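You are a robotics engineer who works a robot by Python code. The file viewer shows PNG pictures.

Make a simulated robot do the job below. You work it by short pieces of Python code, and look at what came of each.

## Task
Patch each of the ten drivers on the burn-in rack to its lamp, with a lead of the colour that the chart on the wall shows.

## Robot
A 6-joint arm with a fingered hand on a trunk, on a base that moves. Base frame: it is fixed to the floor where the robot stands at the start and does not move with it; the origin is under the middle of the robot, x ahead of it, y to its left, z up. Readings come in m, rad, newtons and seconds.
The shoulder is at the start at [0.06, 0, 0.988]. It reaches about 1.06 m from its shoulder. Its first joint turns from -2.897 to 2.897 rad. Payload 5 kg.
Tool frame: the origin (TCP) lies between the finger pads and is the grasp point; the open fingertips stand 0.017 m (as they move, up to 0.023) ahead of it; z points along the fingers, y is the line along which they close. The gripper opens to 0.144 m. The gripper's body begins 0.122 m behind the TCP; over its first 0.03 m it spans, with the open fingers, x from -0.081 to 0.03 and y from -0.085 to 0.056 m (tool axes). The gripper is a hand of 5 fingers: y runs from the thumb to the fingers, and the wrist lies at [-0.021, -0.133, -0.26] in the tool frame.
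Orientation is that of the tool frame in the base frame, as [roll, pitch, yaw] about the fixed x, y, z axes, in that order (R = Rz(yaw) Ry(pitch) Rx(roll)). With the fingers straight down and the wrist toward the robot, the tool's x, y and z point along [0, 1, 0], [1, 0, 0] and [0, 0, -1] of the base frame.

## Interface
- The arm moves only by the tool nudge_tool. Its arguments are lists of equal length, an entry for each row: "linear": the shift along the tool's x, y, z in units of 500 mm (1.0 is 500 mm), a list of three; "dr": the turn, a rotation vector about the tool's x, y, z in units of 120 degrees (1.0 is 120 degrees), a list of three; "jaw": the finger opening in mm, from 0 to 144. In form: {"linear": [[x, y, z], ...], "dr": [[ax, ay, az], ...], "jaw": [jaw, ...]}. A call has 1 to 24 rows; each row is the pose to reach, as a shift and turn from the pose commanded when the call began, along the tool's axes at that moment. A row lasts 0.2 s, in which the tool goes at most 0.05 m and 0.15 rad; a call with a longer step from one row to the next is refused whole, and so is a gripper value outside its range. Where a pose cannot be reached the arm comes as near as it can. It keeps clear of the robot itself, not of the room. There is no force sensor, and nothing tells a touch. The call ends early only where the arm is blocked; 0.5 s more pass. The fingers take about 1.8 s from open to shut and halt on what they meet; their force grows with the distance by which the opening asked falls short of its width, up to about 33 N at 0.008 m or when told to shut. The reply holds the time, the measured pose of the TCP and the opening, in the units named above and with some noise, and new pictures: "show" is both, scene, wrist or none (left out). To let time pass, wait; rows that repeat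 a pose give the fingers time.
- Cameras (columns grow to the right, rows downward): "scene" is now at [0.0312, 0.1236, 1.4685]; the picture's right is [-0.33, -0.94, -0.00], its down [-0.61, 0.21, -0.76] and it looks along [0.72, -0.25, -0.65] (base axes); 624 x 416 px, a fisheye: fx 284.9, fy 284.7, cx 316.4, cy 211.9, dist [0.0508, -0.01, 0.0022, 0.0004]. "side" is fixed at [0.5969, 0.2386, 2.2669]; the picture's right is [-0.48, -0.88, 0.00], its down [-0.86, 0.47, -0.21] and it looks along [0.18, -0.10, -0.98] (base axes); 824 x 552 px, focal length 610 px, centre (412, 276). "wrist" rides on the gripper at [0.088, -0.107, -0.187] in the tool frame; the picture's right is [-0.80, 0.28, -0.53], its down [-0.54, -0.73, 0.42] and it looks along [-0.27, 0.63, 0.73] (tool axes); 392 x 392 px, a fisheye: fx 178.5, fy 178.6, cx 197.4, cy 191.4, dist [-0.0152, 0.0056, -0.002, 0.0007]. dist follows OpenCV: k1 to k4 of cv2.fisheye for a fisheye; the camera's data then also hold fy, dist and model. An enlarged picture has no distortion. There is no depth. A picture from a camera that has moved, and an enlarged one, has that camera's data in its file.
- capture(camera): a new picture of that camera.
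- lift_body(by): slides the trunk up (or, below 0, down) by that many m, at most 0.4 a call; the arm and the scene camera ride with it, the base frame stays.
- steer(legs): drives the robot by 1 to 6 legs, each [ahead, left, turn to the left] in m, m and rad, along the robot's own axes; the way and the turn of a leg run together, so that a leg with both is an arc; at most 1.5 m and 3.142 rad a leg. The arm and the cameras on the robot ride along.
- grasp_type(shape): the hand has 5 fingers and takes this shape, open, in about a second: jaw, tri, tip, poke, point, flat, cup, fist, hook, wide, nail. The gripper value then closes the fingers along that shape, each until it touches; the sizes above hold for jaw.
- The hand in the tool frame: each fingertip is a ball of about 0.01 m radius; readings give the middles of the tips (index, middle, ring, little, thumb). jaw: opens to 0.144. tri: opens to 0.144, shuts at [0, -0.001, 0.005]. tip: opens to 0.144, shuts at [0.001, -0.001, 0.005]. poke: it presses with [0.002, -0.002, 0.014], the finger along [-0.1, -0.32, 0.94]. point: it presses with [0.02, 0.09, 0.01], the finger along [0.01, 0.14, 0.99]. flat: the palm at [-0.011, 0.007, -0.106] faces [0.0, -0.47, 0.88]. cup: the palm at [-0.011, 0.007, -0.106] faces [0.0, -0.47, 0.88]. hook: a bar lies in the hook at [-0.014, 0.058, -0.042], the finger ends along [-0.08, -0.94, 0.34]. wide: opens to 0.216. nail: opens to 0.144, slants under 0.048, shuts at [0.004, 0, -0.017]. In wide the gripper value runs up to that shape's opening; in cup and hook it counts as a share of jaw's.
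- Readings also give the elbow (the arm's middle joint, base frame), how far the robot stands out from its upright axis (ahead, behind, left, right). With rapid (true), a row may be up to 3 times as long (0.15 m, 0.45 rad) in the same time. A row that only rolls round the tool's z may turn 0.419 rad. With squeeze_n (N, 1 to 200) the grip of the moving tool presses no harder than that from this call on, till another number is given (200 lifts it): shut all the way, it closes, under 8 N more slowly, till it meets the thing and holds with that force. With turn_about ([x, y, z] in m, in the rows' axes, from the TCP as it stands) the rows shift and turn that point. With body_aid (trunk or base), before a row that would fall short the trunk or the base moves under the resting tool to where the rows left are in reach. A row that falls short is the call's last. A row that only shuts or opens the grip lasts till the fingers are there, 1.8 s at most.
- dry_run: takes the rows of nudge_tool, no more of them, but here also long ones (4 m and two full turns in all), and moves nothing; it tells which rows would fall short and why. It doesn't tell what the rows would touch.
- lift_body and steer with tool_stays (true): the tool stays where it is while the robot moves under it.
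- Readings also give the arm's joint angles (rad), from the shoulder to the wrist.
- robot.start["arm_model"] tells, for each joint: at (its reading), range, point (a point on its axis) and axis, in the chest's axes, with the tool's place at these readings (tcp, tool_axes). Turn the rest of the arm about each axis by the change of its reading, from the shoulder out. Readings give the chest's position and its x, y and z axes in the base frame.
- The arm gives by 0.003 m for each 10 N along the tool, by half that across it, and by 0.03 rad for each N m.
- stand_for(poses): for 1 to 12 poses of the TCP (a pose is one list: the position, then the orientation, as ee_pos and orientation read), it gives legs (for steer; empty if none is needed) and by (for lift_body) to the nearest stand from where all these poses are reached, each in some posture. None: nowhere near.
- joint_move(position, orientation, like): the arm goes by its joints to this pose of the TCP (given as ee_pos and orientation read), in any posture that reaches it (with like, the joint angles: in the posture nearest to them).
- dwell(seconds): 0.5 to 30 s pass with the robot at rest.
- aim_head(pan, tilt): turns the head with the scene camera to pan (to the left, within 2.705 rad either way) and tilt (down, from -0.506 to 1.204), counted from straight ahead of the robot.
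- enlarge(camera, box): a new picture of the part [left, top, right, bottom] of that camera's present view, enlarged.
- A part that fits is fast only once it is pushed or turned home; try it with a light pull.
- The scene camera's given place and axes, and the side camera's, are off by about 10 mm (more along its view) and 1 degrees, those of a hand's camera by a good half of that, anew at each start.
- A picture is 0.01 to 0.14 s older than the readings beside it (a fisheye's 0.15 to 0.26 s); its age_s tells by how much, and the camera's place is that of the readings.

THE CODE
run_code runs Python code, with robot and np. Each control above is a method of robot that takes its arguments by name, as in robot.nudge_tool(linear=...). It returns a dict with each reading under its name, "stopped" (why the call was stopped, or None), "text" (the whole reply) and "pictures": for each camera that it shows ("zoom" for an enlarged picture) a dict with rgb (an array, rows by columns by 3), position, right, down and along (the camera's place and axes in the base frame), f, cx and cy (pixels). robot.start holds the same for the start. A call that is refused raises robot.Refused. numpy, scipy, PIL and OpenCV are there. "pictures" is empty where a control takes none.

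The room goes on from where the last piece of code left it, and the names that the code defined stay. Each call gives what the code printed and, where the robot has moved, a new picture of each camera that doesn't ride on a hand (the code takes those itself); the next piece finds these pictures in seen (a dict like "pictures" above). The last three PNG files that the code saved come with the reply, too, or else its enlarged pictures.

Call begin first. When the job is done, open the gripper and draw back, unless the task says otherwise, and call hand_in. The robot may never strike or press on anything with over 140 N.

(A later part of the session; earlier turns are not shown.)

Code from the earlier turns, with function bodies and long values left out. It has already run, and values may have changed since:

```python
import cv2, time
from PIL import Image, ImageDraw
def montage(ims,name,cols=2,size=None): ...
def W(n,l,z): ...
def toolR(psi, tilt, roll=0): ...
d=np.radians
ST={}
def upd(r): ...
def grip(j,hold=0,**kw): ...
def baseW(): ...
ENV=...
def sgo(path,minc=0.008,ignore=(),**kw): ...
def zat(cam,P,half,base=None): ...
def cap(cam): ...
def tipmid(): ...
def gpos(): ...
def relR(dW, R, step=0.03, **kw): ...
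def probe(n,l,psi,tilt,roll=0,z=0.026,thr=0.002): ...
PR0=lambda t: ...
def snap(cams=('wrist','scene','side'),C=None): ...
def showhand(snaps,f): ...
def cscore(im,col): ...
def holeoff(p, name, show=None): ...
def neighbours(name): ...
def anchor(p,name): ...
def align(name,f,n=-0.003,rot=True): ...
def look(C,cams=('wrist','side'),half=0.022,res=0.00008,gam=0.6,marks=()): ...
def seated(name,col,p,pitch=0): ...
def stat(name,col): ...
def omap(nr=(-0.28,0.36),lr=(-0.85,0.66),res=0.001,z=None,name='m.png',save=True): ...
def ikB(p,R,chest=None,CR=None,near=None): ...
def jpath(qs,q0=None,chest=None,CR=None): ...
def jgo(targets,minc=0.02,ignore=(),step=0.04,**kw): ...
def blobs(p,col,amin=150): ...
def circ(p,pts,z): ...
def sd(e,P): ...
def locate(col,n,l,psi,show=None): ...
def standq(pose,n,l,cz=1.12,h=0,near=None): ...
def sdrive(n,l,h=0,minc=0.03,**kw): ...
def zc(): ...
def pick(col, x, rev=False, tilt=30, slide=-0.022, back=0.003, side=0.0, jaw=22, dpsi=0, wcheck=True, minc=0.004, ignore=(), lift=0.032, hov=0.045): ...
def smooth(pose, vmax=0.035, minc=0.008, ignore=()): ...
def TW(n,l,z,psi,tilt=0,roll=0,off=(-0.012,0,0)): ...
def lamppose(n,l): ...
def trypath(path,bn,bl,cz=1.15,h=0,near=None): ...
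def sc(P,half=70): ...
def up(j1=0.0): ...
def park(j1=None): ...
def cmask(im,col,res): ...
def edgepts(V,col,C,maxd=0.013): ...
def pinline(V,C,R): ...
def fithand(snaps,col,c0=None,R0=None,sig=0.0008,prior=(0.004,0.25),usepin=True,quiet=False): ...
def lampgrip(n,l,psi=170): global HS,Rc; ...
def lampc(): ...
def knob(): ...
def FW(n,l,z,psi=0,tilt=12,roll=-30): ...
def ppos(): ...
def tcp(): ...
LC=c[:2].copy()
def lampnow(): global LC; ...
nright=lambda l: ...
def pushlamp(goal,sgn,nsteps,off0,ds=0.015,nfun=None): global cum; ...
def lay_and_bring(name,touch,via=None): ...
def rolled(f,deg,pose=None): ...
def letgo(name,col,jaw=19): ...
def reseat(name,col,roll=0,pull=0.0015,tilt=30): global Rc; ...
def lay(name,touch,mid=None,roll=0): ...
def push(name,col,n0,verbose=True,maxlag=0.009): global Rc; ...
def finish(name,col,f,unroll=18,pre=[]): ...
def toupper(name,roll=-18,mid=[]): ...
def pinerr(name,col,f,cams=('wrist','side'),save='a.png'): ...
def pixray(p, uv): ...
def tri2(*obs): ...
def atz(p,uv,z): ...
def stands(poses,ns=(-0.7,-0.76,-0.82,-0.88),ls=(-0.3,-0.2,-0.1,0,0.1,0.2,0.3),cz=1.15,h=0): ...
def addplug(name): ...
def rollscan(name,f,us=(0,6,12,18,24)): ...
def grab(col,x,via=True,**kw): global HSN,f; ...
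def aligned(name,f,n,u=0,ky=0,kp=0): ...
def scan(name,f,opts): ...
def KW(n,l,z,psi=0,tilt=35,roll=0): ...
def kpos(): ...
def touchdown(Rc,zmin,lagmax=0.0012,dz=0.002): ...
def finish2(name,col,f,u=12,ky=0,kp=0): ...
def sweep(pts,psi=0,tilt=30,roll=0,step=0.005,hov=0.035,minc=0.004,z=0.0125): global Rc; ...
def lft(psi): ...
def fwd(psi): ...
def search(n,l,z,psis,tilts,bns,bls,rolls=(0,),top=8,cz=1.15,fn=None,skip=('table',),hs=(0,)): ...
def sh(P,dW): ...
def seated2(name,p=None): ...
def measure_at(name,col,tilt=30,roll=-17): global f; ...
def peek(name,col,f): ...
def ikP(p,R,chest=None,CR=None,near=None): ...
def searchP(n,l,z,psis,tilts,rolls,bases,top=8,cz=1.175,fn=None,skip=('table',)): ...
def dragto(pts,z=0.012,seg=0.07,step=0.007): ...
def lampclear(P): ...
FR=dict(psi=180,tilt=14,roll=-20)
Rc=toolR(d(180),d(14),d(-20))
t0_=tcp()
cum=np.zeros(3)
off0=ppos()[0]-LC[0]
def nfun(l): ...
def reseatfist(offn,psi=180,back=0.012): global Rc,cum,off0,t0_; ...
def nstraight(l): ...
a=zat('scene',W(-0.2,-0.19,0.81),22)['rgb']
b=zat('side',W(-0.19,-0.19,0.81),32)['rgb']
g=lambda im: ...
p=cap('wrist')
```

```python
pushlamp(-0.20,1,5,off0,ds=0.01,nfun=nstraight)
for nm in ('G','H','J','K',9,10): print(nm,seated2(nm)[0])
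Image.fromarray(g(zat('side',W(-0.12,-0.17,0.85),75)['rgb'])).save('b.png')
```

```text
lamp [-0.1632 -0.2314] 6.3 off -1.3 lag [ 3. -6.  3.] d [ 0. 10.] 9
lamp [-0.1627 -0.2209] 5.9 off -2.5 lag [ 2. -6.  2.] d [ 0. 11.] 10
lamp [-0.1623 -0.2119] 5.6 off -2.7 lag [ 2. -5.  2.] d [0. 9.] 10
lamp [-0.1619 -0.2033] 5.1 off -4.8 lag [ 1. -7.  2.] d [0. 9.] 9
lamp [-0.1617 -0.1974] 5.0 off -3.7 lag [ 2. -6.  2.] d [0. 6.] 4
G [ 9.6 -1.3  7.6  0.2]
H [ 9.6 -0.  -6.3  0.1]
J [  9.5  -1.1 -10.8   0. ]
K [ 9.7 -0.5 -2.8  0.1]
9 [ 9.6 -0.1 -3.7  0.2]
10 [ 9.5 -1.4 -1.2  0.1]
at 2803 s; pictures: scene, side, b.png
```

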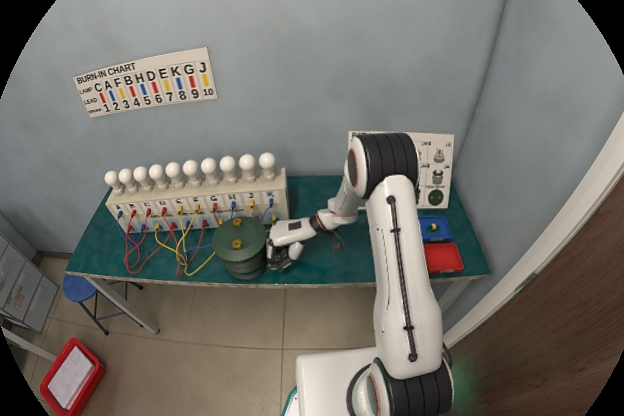

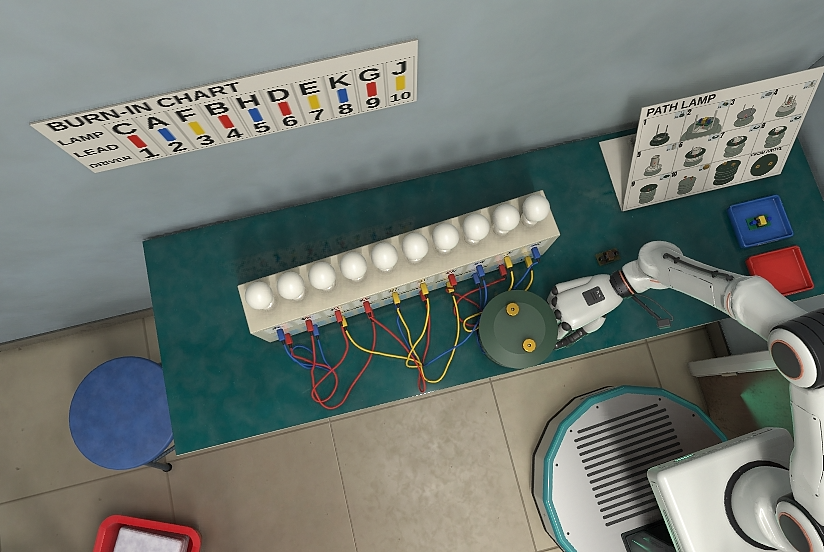

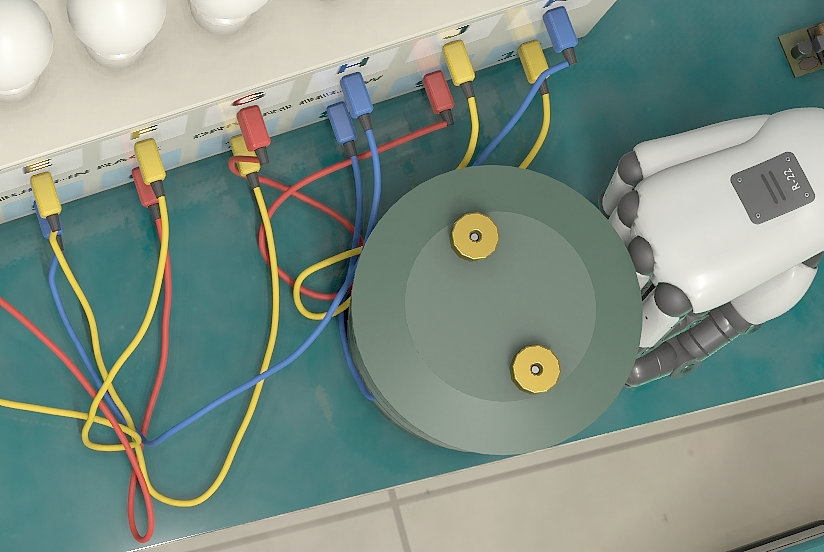

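```python
pushlamp(-0.158,1,5,off0,ds=0.01,nfun=nstraight)
for nm in ('E','F','G','H','J','K',9,10): print(nm,seated2(nm)[0])
Image.fromarray(g(zat('side',W(-0.12,-0.14,0.85),75)['rgb'])).save('b.png')
```

```text
lamp [-0.161  -0.1897] 4.8 off -4.2 lag [ 2. -6.  3.] d [1. 8.] 9
lamp [-0.1601 -0.1794] 4.6 off -5.0 lag [ 2. -6.  3.] d [ 1. 10.] 11
lamp [-0.16   -0.1694] 3.9 off -5.7 lag [ 2. -7.  2.] d [ 0. 10.] 9
lamp [-0.159  -0.1603] 4.2 off -6.0 lag [ 2. -7.  2.] d [1. 9.] 10
E [ 9.8 -1.  -1.5 -0. ]
F [ 9.8 -1.3 -5.4 -0. ]
G [ 9.6 -1.3  7.7  0.2]
H [ 9.5 -0.1 -5.3  0.1]
J [  9.5  -1.1 -10.9   0. ]
K [ 9.7 -0.6 -2.9  0.1]
9 [ 9.6 -0.1 -4.   0.2]
10 [ 9.6 -1.4 -1.2  0.2]
at 2808 s; pictures: scene, side, b.png
```

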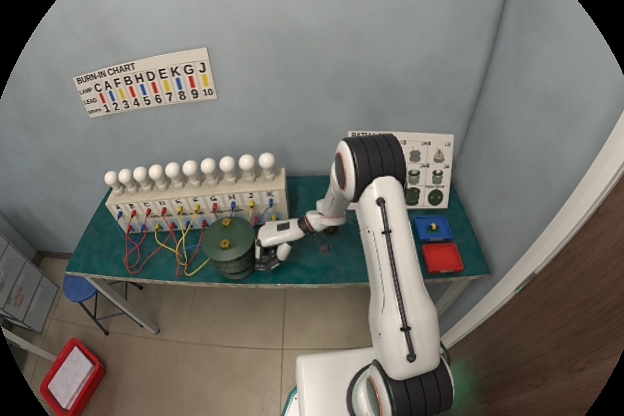

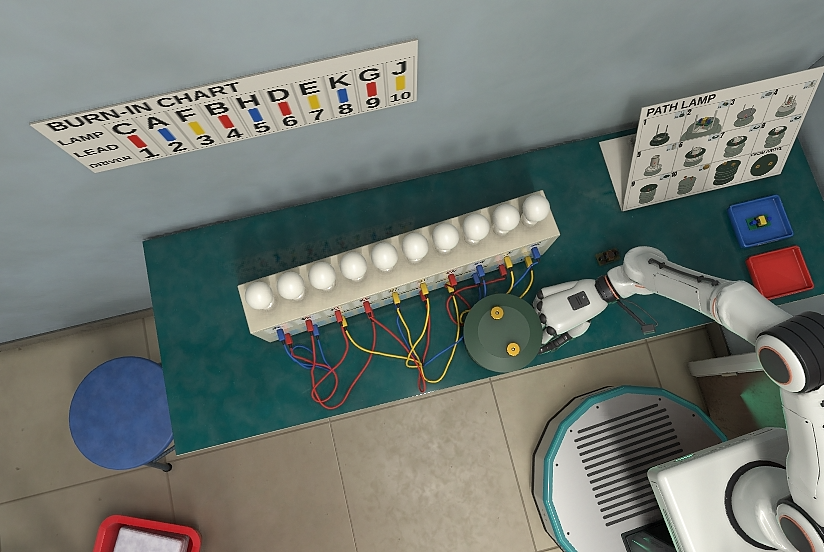

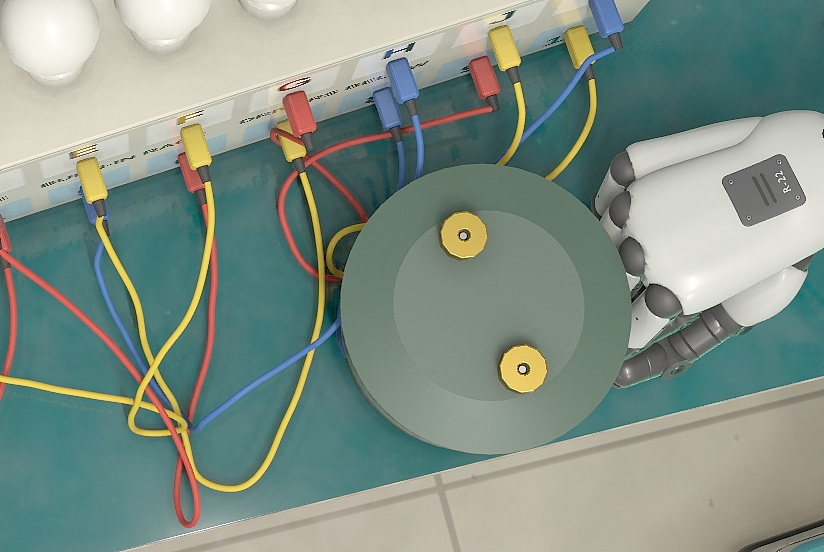

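```python
pushlamp(-0.116,1,6,off0,ds=0.009,nfun=nstraight)
relR([0,-0.03,0],Rc,step=0.005)
print(lampnow())
ENV['lamp']=('cyl',LC[0],LC[1],0.087,0.972)
for nm in ('E','F','G','H','J','K',9,10): print(nm,seated2(nm)[0])
Image.fromarray(g(zat('side',W(-0.12,-0.12,0.85),75)['rgb'])).save('b.png')
print('from home',np.linalg.norm(LC-[-0.1475,-0.1105]))
```

```text
lamp [-0.1593 -0.1517] 3.4 off -6.0 lag [ 2. -7.  4.] d [-0.  9.] 9
lamp [-0.1584 -0.1436] 3.5 off -6.7 lag [ 2. -8.  3.] d [1. 8.] 7
lamp [-0.1582 -0.1335] 2.8 off -8.0 lag [ 1. -6.  3.] d [ 0. 10.] 11
lamp [-0.1575 -0.1248] 2.4 off -7.5 lag [ 3. -7.  2.] d [1. 9.] 8
lamp [-0.1572 -0.1165] 1.8 off -8.0 lag [ 2. -7.  2.] d [0. 8.] 9
(array([-0.1571, -0.1156]), np.float64(1.8), np.float64(0.0839))
E [ 9.8 -0.9 -1.5 -0. ]
F [ 9.8 -1.6 -5.4 -0.1]
G [ 9.7 -1.   7.5  0.2]
H [ 9.6 -0.1 -5.   0.2]
J [  9.6  -1.2 -14.3  -0. ]
K [ 9.7 -0.5 -2.6  0.1]
9 [ 9.6 -0.2 -4.6  0.1]
10 [ 9.5 -1.5 -1.5  0.1]
from home 0.010823605053433993
at 2815 s; pictures: scene, side, b.png
```

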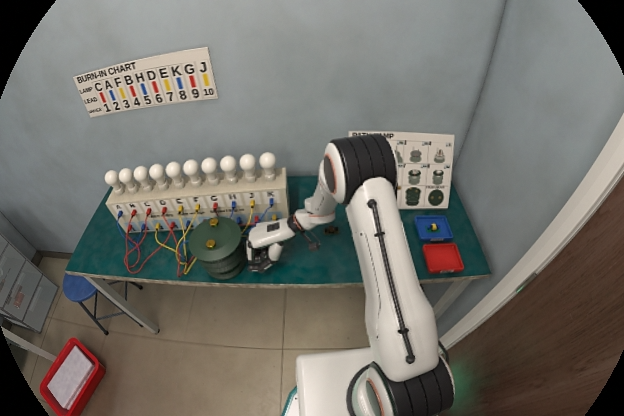

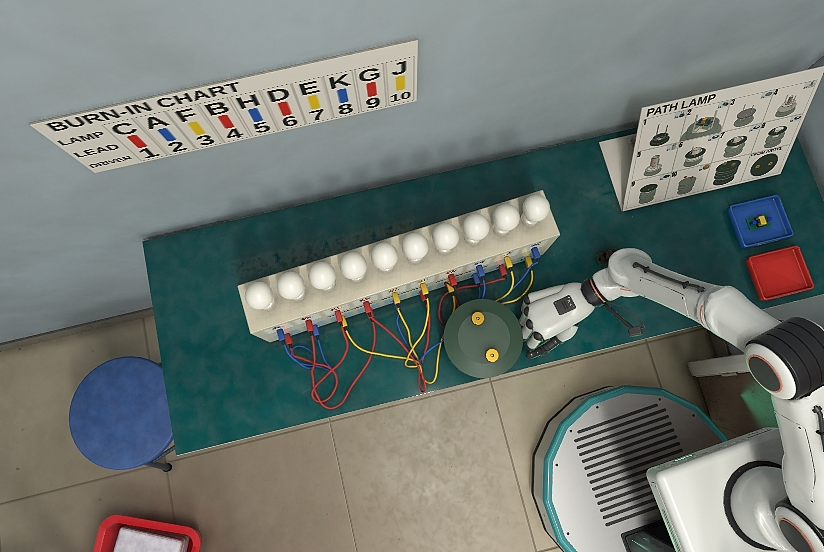

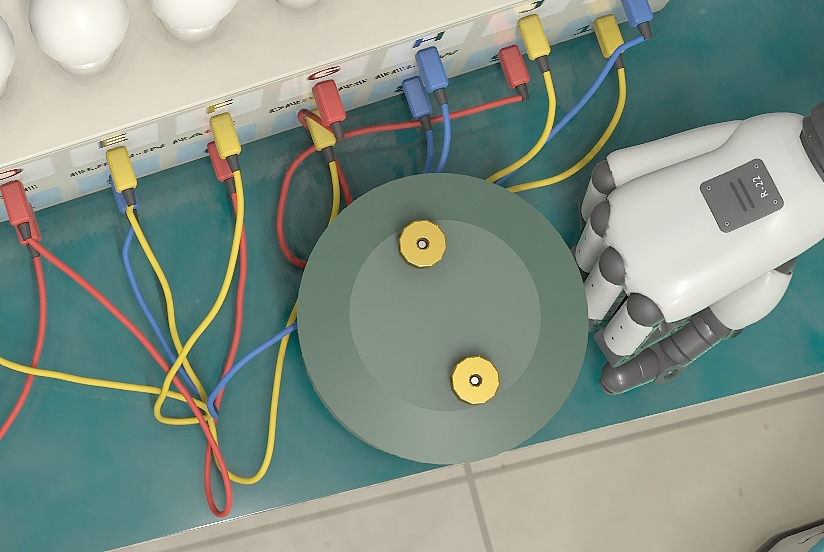

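```python
r=sgo([FW(-0.2,-0.28,0.9,**FR),FW(-0.22,-0.33,1.08,**FR)])
print(r if not isinstance(r,dict) else r.get('stopped'))
import inspect
```

```text
None
at 2818 s; pictures: scene, side
```

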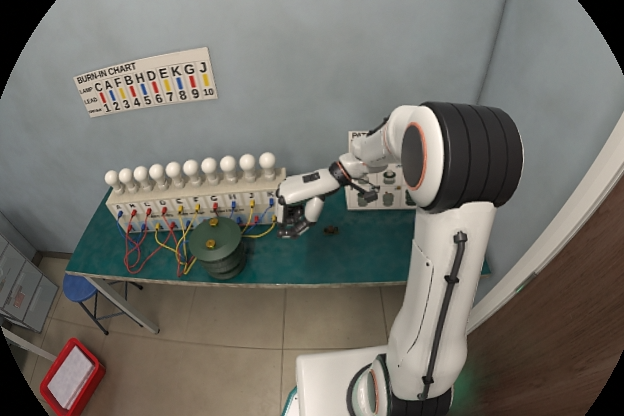

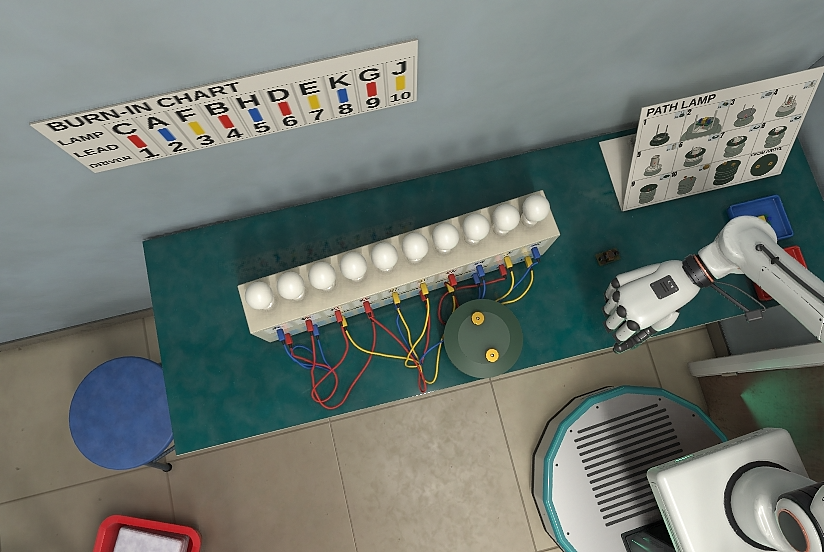

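```python
print(ST['q'],baseW())
up(0)
print(ST['q'])
r=sdrive(-0.85,-0.1)
print(baseW())
```

```text
[ 0.052  0.344  0.     1.953 -1.649 -1.669  1.593] [-0.7104 -0.538   0.0069]
[-0.005 -0.147  0.     1.897  0.805 -0.895  0.597]
[-0.8517 -0.0943 -0.0504]
at 2829 s; pictures: scene, side
```

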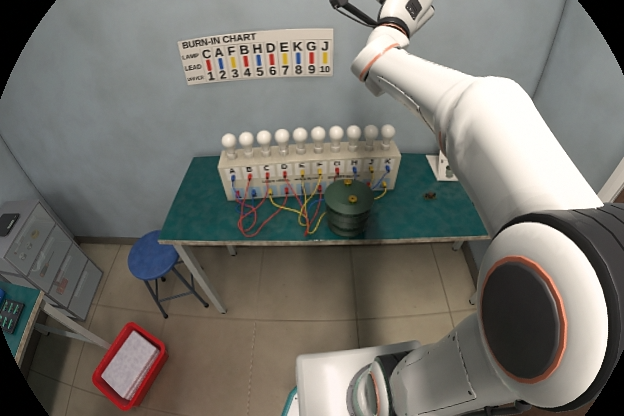

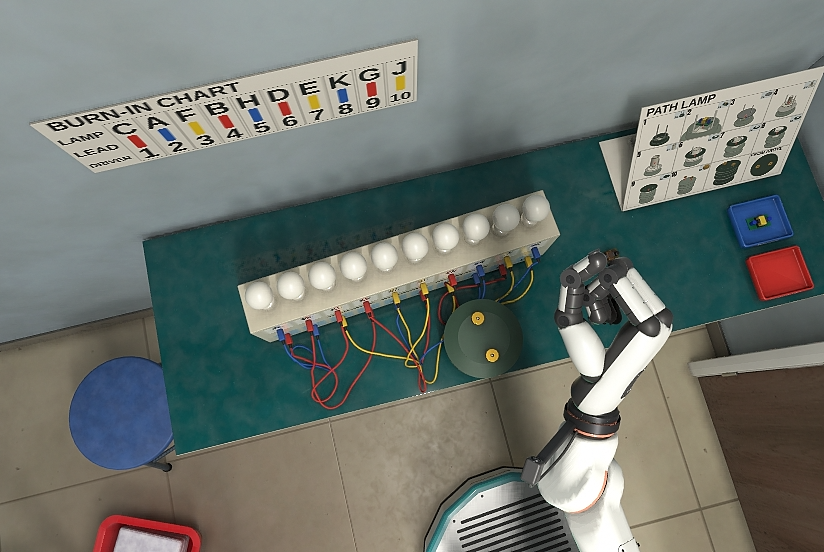

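```python
upd(robot.grasp_type(shape='jaw'))
try: HS=HS_jaw
except Exception as e: print(e)
grip(144)
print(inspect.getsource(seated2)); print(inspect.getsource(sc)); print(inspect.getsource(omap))
for nm in 'ABCDEFGHJK':
    try: print(nm,seated2(nm))
    except Exception as e: print(nm,'err',e)
print(lampnow())
```

```text
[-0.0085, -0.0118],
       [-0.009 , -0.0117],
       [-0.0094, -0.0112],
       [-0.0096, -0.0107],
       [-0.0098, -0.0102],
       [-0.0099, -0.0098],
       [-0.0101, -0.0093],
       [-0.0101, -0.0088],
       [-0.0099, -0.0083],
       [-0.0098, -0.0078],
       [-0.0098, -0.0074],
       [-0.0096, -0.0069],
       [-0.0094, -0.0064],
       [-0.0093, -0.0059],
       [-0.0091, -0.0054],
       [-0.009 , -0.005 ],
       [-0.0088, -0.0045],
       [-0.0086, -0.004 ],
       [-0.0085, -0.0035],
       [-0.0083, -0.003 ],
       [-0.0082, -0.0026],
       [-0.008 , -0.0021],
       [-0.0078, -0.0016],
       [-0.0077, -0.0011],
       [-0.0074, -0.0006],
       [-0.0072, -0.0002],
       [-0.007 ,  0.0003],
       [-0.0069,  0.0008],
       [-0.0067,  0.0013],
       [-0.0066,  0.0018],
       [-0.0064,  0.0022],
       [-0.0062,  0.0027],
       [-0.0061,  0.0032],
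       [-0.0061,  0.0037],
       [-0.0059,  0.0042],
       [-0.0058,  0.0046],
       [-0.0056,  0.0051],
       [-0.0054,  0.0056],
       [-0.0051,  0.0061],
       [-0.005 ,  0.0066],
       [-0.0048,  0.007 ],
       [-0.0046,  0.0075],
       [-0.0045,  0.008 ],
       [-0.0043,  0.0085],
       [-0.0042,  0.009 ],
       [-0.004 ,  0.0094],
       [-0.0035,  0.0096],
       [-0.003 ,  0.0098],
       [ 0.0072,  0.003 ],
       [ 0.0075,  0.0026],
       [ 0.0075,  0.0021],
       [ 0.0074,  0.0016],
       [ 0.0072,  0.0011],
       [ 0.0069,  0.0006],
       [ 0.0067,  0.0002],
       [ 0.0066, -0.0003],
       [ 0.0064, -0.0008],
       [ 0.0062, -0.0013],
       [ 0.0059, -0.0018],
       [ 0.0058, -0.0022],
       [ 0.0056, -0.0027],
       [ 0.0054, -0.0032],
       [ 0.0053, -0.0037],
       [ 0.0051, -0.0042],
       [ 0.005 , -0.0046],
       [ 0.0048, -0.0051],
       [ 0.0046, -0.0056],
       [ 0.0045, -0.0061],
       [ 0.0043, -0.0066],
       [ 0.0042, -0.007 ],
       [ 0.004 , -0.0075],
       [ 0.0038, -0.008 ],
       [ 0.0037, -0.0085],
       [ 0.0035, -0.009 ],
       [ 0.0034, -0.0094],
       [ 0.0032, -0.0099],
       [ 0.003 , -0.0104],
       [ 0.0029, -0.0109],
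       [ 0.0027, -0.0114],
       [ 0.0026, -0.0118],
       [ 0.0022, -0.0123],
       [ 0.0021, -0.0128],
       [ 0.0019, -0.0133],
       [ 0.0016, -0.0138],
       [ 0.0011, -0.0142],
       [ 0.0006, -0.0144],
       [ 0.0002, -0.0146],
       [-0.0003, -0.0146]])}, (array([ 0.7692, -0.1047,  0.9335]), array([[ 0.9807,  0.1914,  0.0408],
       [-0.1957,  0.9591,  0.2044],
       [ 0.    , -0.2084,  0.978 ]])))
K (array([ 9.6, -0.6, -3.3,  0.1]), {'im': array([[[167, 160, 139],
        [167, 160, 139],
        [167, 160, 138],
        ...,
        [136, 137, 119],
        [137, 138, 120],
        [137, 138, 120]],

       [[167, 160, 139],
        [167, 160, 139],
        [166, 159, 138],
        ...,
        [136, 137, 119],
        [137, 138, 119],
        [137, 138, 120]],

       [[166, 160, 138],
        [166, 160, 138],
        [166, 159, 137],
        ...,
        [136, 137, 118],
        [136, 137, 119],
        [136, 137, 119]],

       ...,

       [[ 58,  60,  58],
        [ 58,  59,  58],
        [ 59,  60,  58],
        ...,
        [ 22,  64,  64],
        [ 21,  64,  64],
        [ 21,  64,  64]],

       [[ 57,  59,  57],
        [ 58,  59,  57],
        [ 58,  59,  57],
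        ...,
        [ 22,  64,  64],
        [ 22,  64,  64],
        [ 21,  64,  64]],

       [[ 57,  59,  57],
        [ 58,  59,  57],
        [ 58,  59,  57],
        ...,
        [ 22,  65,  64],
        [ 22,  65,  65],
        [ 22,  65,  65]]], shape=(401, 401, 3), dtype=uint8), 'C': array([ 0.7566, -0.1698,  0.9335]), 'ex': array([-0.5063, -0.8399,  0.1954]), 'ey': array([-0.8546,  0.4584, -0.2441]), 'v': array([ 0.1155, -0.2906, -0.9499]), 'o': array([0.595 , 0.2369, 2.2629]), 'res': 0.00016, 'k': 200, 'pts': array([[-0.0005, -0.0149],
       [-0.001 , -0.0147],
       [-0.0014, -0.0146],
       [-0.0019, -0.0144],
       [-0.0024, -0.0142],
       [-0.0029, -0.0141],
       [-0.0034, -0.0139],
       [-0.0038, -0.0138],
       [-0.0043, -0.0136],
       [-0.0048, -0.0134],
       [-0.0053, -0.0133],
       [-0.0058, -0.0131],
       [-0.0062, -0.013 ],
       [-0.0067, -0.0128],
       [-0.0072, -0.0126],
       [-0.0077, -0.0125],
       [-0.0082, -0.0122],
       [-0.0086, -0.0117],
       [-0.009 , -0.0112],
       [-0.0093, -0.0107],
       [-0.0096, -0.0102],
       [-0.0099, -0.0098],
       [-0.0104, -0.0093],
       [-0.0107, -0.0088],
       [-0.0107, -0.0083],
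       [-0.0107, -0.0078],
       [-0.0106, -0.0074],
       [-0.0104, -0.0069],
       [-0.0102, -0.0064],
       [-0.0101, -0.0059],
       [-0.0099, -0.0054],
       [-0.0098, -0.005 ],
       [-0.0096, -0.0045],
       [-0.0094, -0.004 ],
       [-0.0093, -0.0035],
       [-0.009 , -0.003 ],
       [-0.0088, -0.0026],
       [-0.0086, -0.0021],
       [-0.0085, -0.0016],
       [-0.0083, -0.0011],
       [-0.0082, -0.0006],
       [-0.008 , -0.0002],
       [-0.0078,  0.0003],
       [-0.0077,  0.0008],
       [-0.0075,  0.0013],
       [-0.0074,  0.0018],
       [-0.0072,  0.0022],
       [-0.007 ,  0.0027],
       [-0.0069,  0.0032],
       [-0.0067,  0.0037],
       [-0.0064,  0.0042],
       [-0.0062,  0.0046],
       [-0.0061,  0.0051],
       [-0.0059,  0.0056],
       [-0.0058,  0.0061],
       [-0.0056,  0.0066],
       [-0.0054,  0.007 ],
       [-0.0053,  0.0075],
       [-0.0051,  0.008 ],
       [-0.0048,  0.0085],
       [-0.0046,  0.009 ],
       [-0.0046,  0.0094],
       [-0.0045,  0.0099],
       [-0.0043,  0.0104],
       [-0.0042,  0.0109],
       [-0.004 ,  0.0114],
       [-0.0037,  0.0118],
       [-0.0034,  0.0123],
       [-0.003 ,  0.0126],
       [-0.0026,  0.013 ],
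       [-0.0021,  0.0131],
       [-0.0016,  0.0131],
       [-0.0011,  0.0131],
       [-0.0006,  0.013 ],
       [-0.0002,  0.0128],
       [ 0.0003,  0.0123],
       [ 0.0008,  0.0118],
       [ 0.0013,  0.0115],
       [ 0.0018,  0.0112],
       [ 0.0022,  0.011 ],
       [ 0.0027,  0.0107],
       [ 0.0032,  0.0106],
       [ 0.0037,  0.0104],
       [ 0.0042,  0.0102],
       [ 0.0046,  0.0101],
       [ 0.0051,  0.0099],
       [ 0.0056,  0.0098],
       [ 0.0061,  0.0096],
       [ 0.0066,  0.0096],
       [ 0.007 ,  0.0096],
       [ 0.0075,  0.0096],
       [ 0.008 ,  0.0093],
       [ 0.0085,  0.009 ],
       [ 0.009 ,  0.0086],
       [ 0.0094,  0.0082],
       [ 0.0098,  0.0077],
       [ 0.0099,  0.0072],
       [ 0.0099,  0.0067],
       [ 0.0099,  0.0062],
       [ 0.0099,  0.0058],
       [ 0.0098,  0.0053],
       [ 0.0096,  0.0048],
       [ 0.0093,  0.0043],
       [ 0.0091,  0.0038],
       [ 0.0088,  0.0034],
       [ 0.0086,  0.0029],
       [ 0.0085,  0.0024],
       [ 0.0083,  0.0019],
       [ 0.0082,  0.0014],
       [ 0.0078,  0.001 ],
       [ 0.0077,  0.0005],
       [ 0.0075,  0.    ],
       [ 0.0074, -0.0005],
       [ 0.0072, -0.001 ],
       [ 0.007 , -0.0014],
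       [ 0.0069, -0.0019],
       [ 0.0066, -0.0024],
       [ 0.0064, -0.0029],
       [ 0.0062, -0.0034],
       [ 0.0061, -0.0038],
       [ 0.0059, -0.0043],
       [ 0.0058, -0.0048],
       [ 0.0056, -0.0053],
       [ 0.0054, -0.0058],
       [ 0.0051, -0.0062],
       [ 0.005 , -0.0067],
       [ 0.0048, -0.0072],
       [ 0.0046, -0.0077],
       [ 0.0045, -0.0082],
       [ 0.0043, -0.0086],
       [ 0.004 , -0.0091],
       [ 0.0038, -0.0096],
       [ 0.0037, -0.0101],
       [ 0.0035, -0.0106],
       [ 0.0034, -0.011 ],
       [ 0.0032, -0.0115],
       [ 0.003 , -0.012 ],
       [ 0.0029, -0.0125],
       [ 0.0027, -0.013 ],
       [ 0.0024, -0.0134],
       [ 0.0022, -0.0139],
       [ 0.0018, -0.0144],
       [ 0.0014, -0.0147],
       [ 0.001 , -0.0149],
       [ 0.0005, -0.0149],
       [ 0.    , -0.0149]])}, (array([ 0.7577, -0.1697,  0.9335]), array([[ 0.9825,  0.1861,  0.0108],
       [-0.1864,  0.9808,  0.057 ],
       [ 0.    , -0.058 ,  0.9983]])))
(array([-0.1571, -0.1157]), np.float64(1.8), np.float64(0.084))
at 2834 s; pictures: scene, side, 3462_zoom.png, 3464_zoom.png, 3466_zoom.png
```

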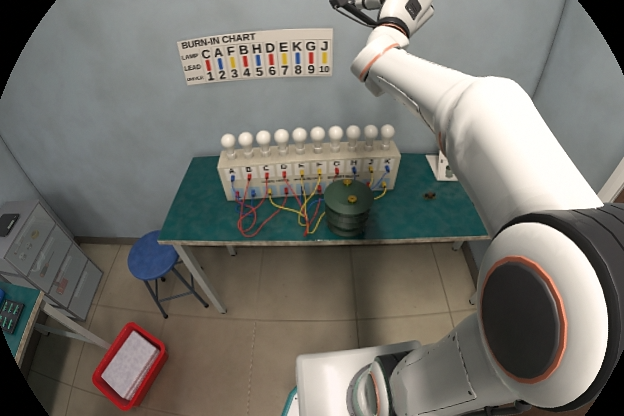

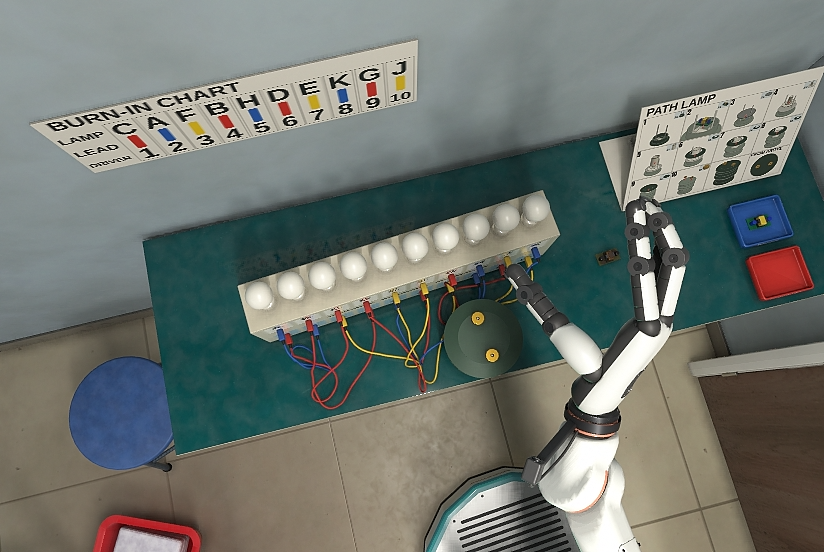

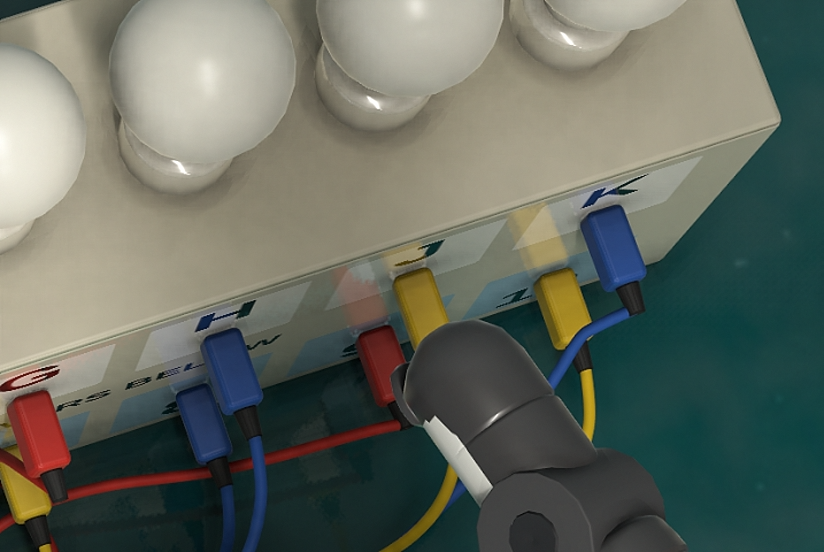

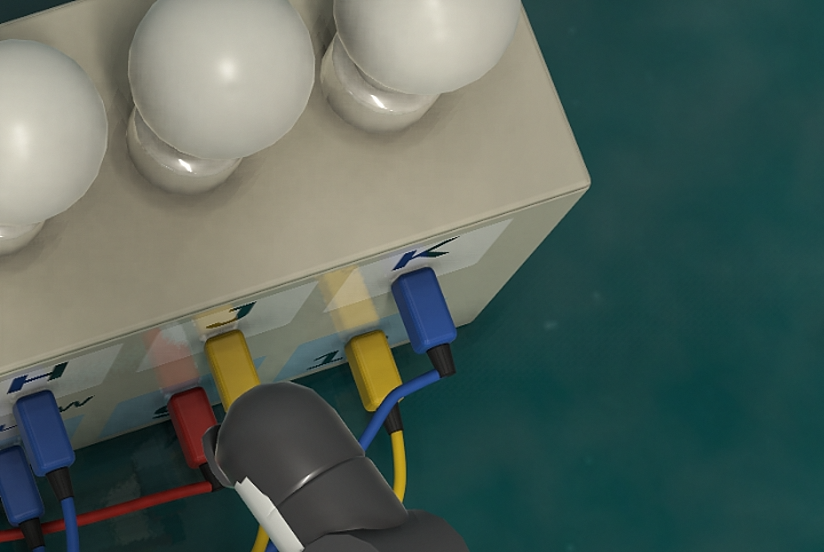

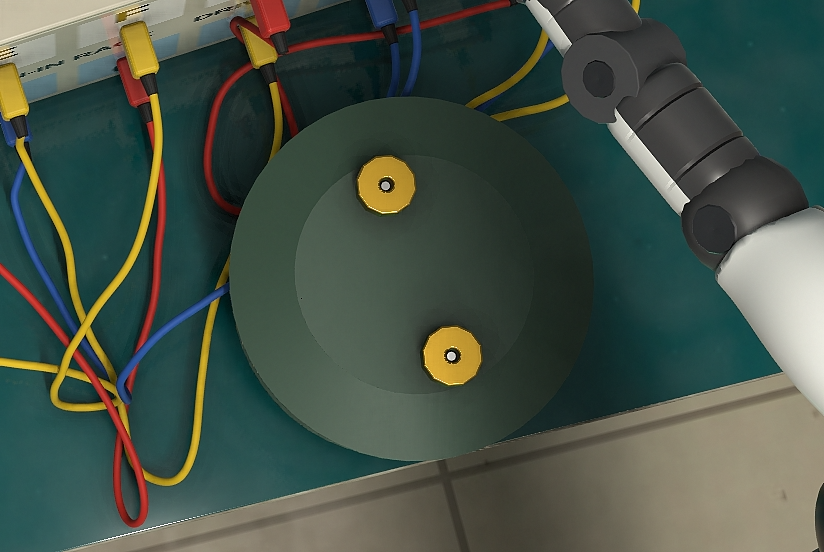

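```python
r=sdrive(-1.05,-0.1)
print(baseW())
robot.dwell(seconds=3)
for nm in 'ABCDEFGHJK':
    try: print(nm,seated2(nm)[0])
    except Exception as e: print(nm,'err',e)
for k in (9,10):
    try: print(k,seated2(k)[0])
    except Exception as e: print(k,'err',e)
print(lampnow())
from PIL import Image
a=robot.enlarge(camera='side',box=[250,260,450,420])['pictures']['zoom']['rgb'];Image.fromarray(a).save('fin_a.png')
a=robot.enlarge(camera='side',box=[390,220,570,370])['pictures']['zoom']['rgb'];Image.fromarray(a).save('fin_b.png')
```

```text
[-1.0509 -0.1011  0.4653]
A [ 9.6  1.6  2.8 -0. ]
B [ 9.7 -2.2  2.   0.4]
C [9.7 0.3 3.6 0. ]
D [ 9.5 -0.4 -2.5  0.2]
E [ 9.8 -0.9 -1.5 -0. ]
F [ 9.8 -1.3 -6.  -0. ]
G [ 9.6 -1.1  8.1  0.2]
H [ 9.5 -0.1 -5.5  0.1]
J [  9.6  -1.1 -14.   -0. ]
K [ 9.7 -0.5 -2.9  0.1]
9 [ 9.6 -0.1 -4.2  0.2]
10 [ 9.6 -1.2 -0.9  0.2]
(array([-0.1571, -0.1156]), np.float64(1.8), np.float64(0.0838))
at 2846 s; pictures: scene, side, fin_a.png, fin_b.png
```

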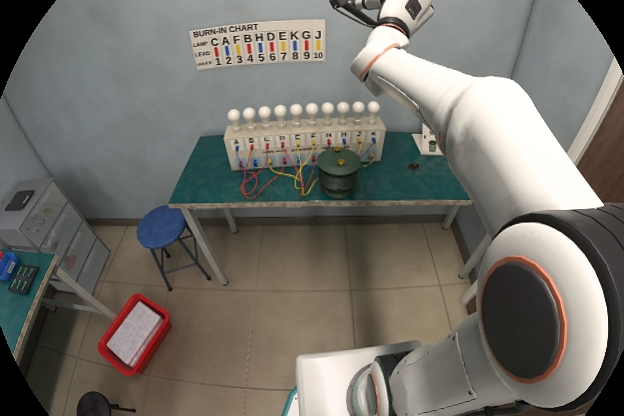

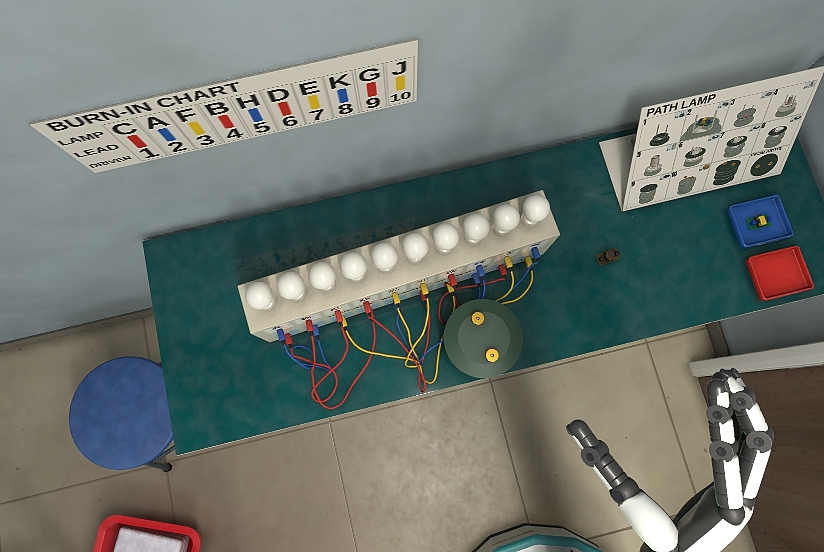

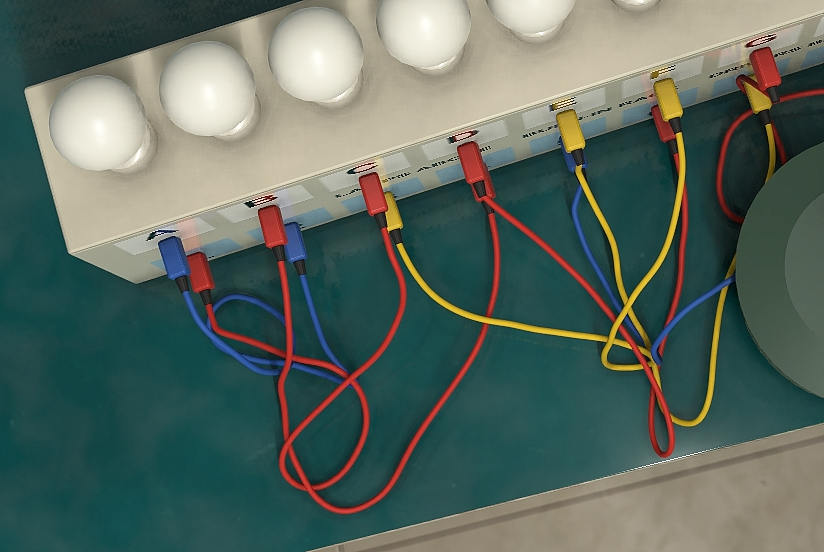

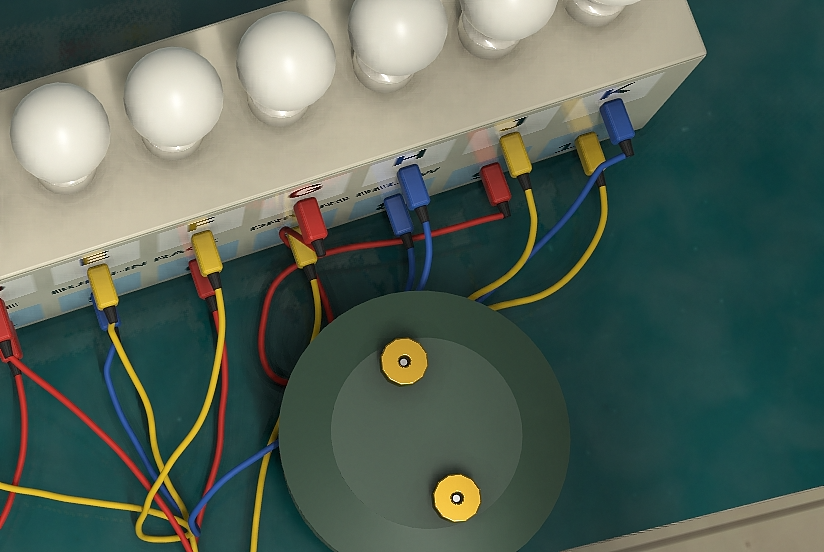

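```python
a=robot.enlarge(camera='scene',box=[222,125,322,192])['pictures']['zoom']['rgb'];Image.fromarray(a).save('fin_a.png')
a=robot.enlarge(camera='scene',box=[295,115,395,182])['pictures']['zoom']['rgb'];Image.fromarray(a).save('fin_b.png')
a=robot.enlarge(camera='side',box=[20,20,430,200])['pictures']['zoom']['rgb'];Image.fromarray(a).save('fin_c.png')
```

```text
at 2849 s; pictures: fin_a.png, fin_b.png, fin_c.png
```

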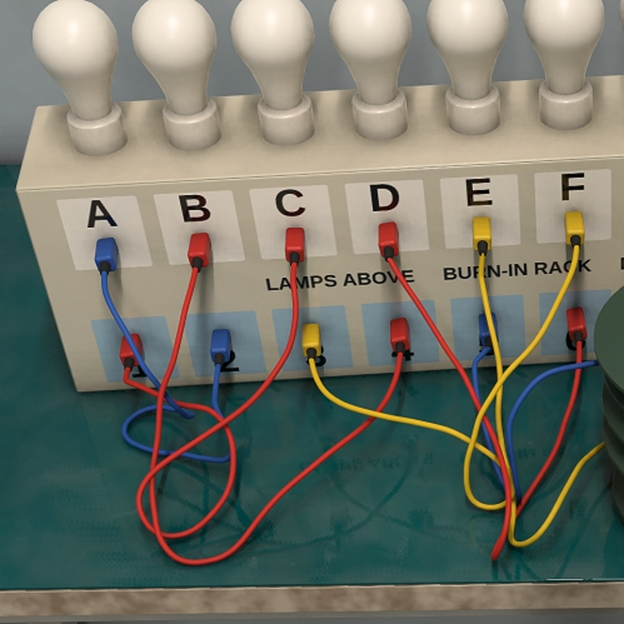

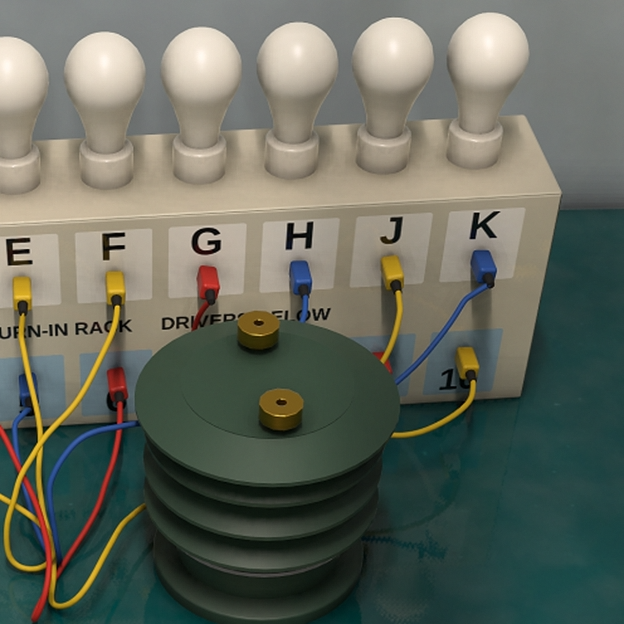

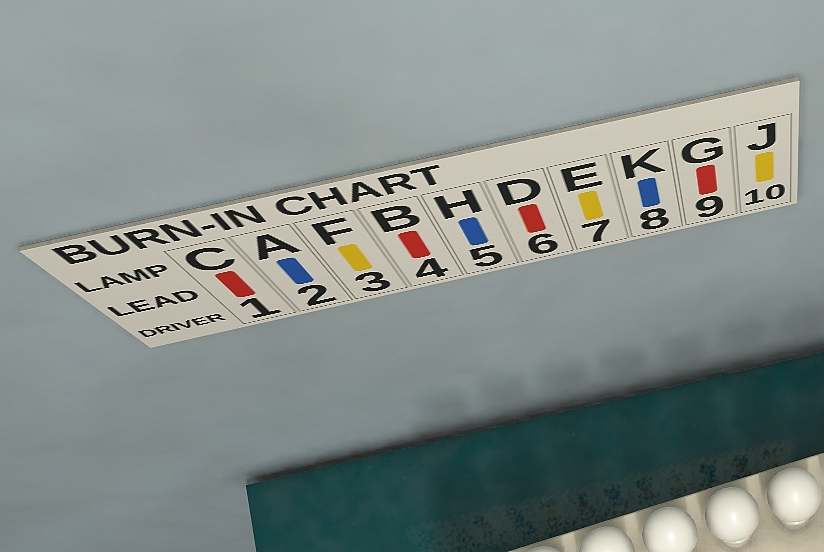

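Request:
hand_in()

```text
Handed in.
```

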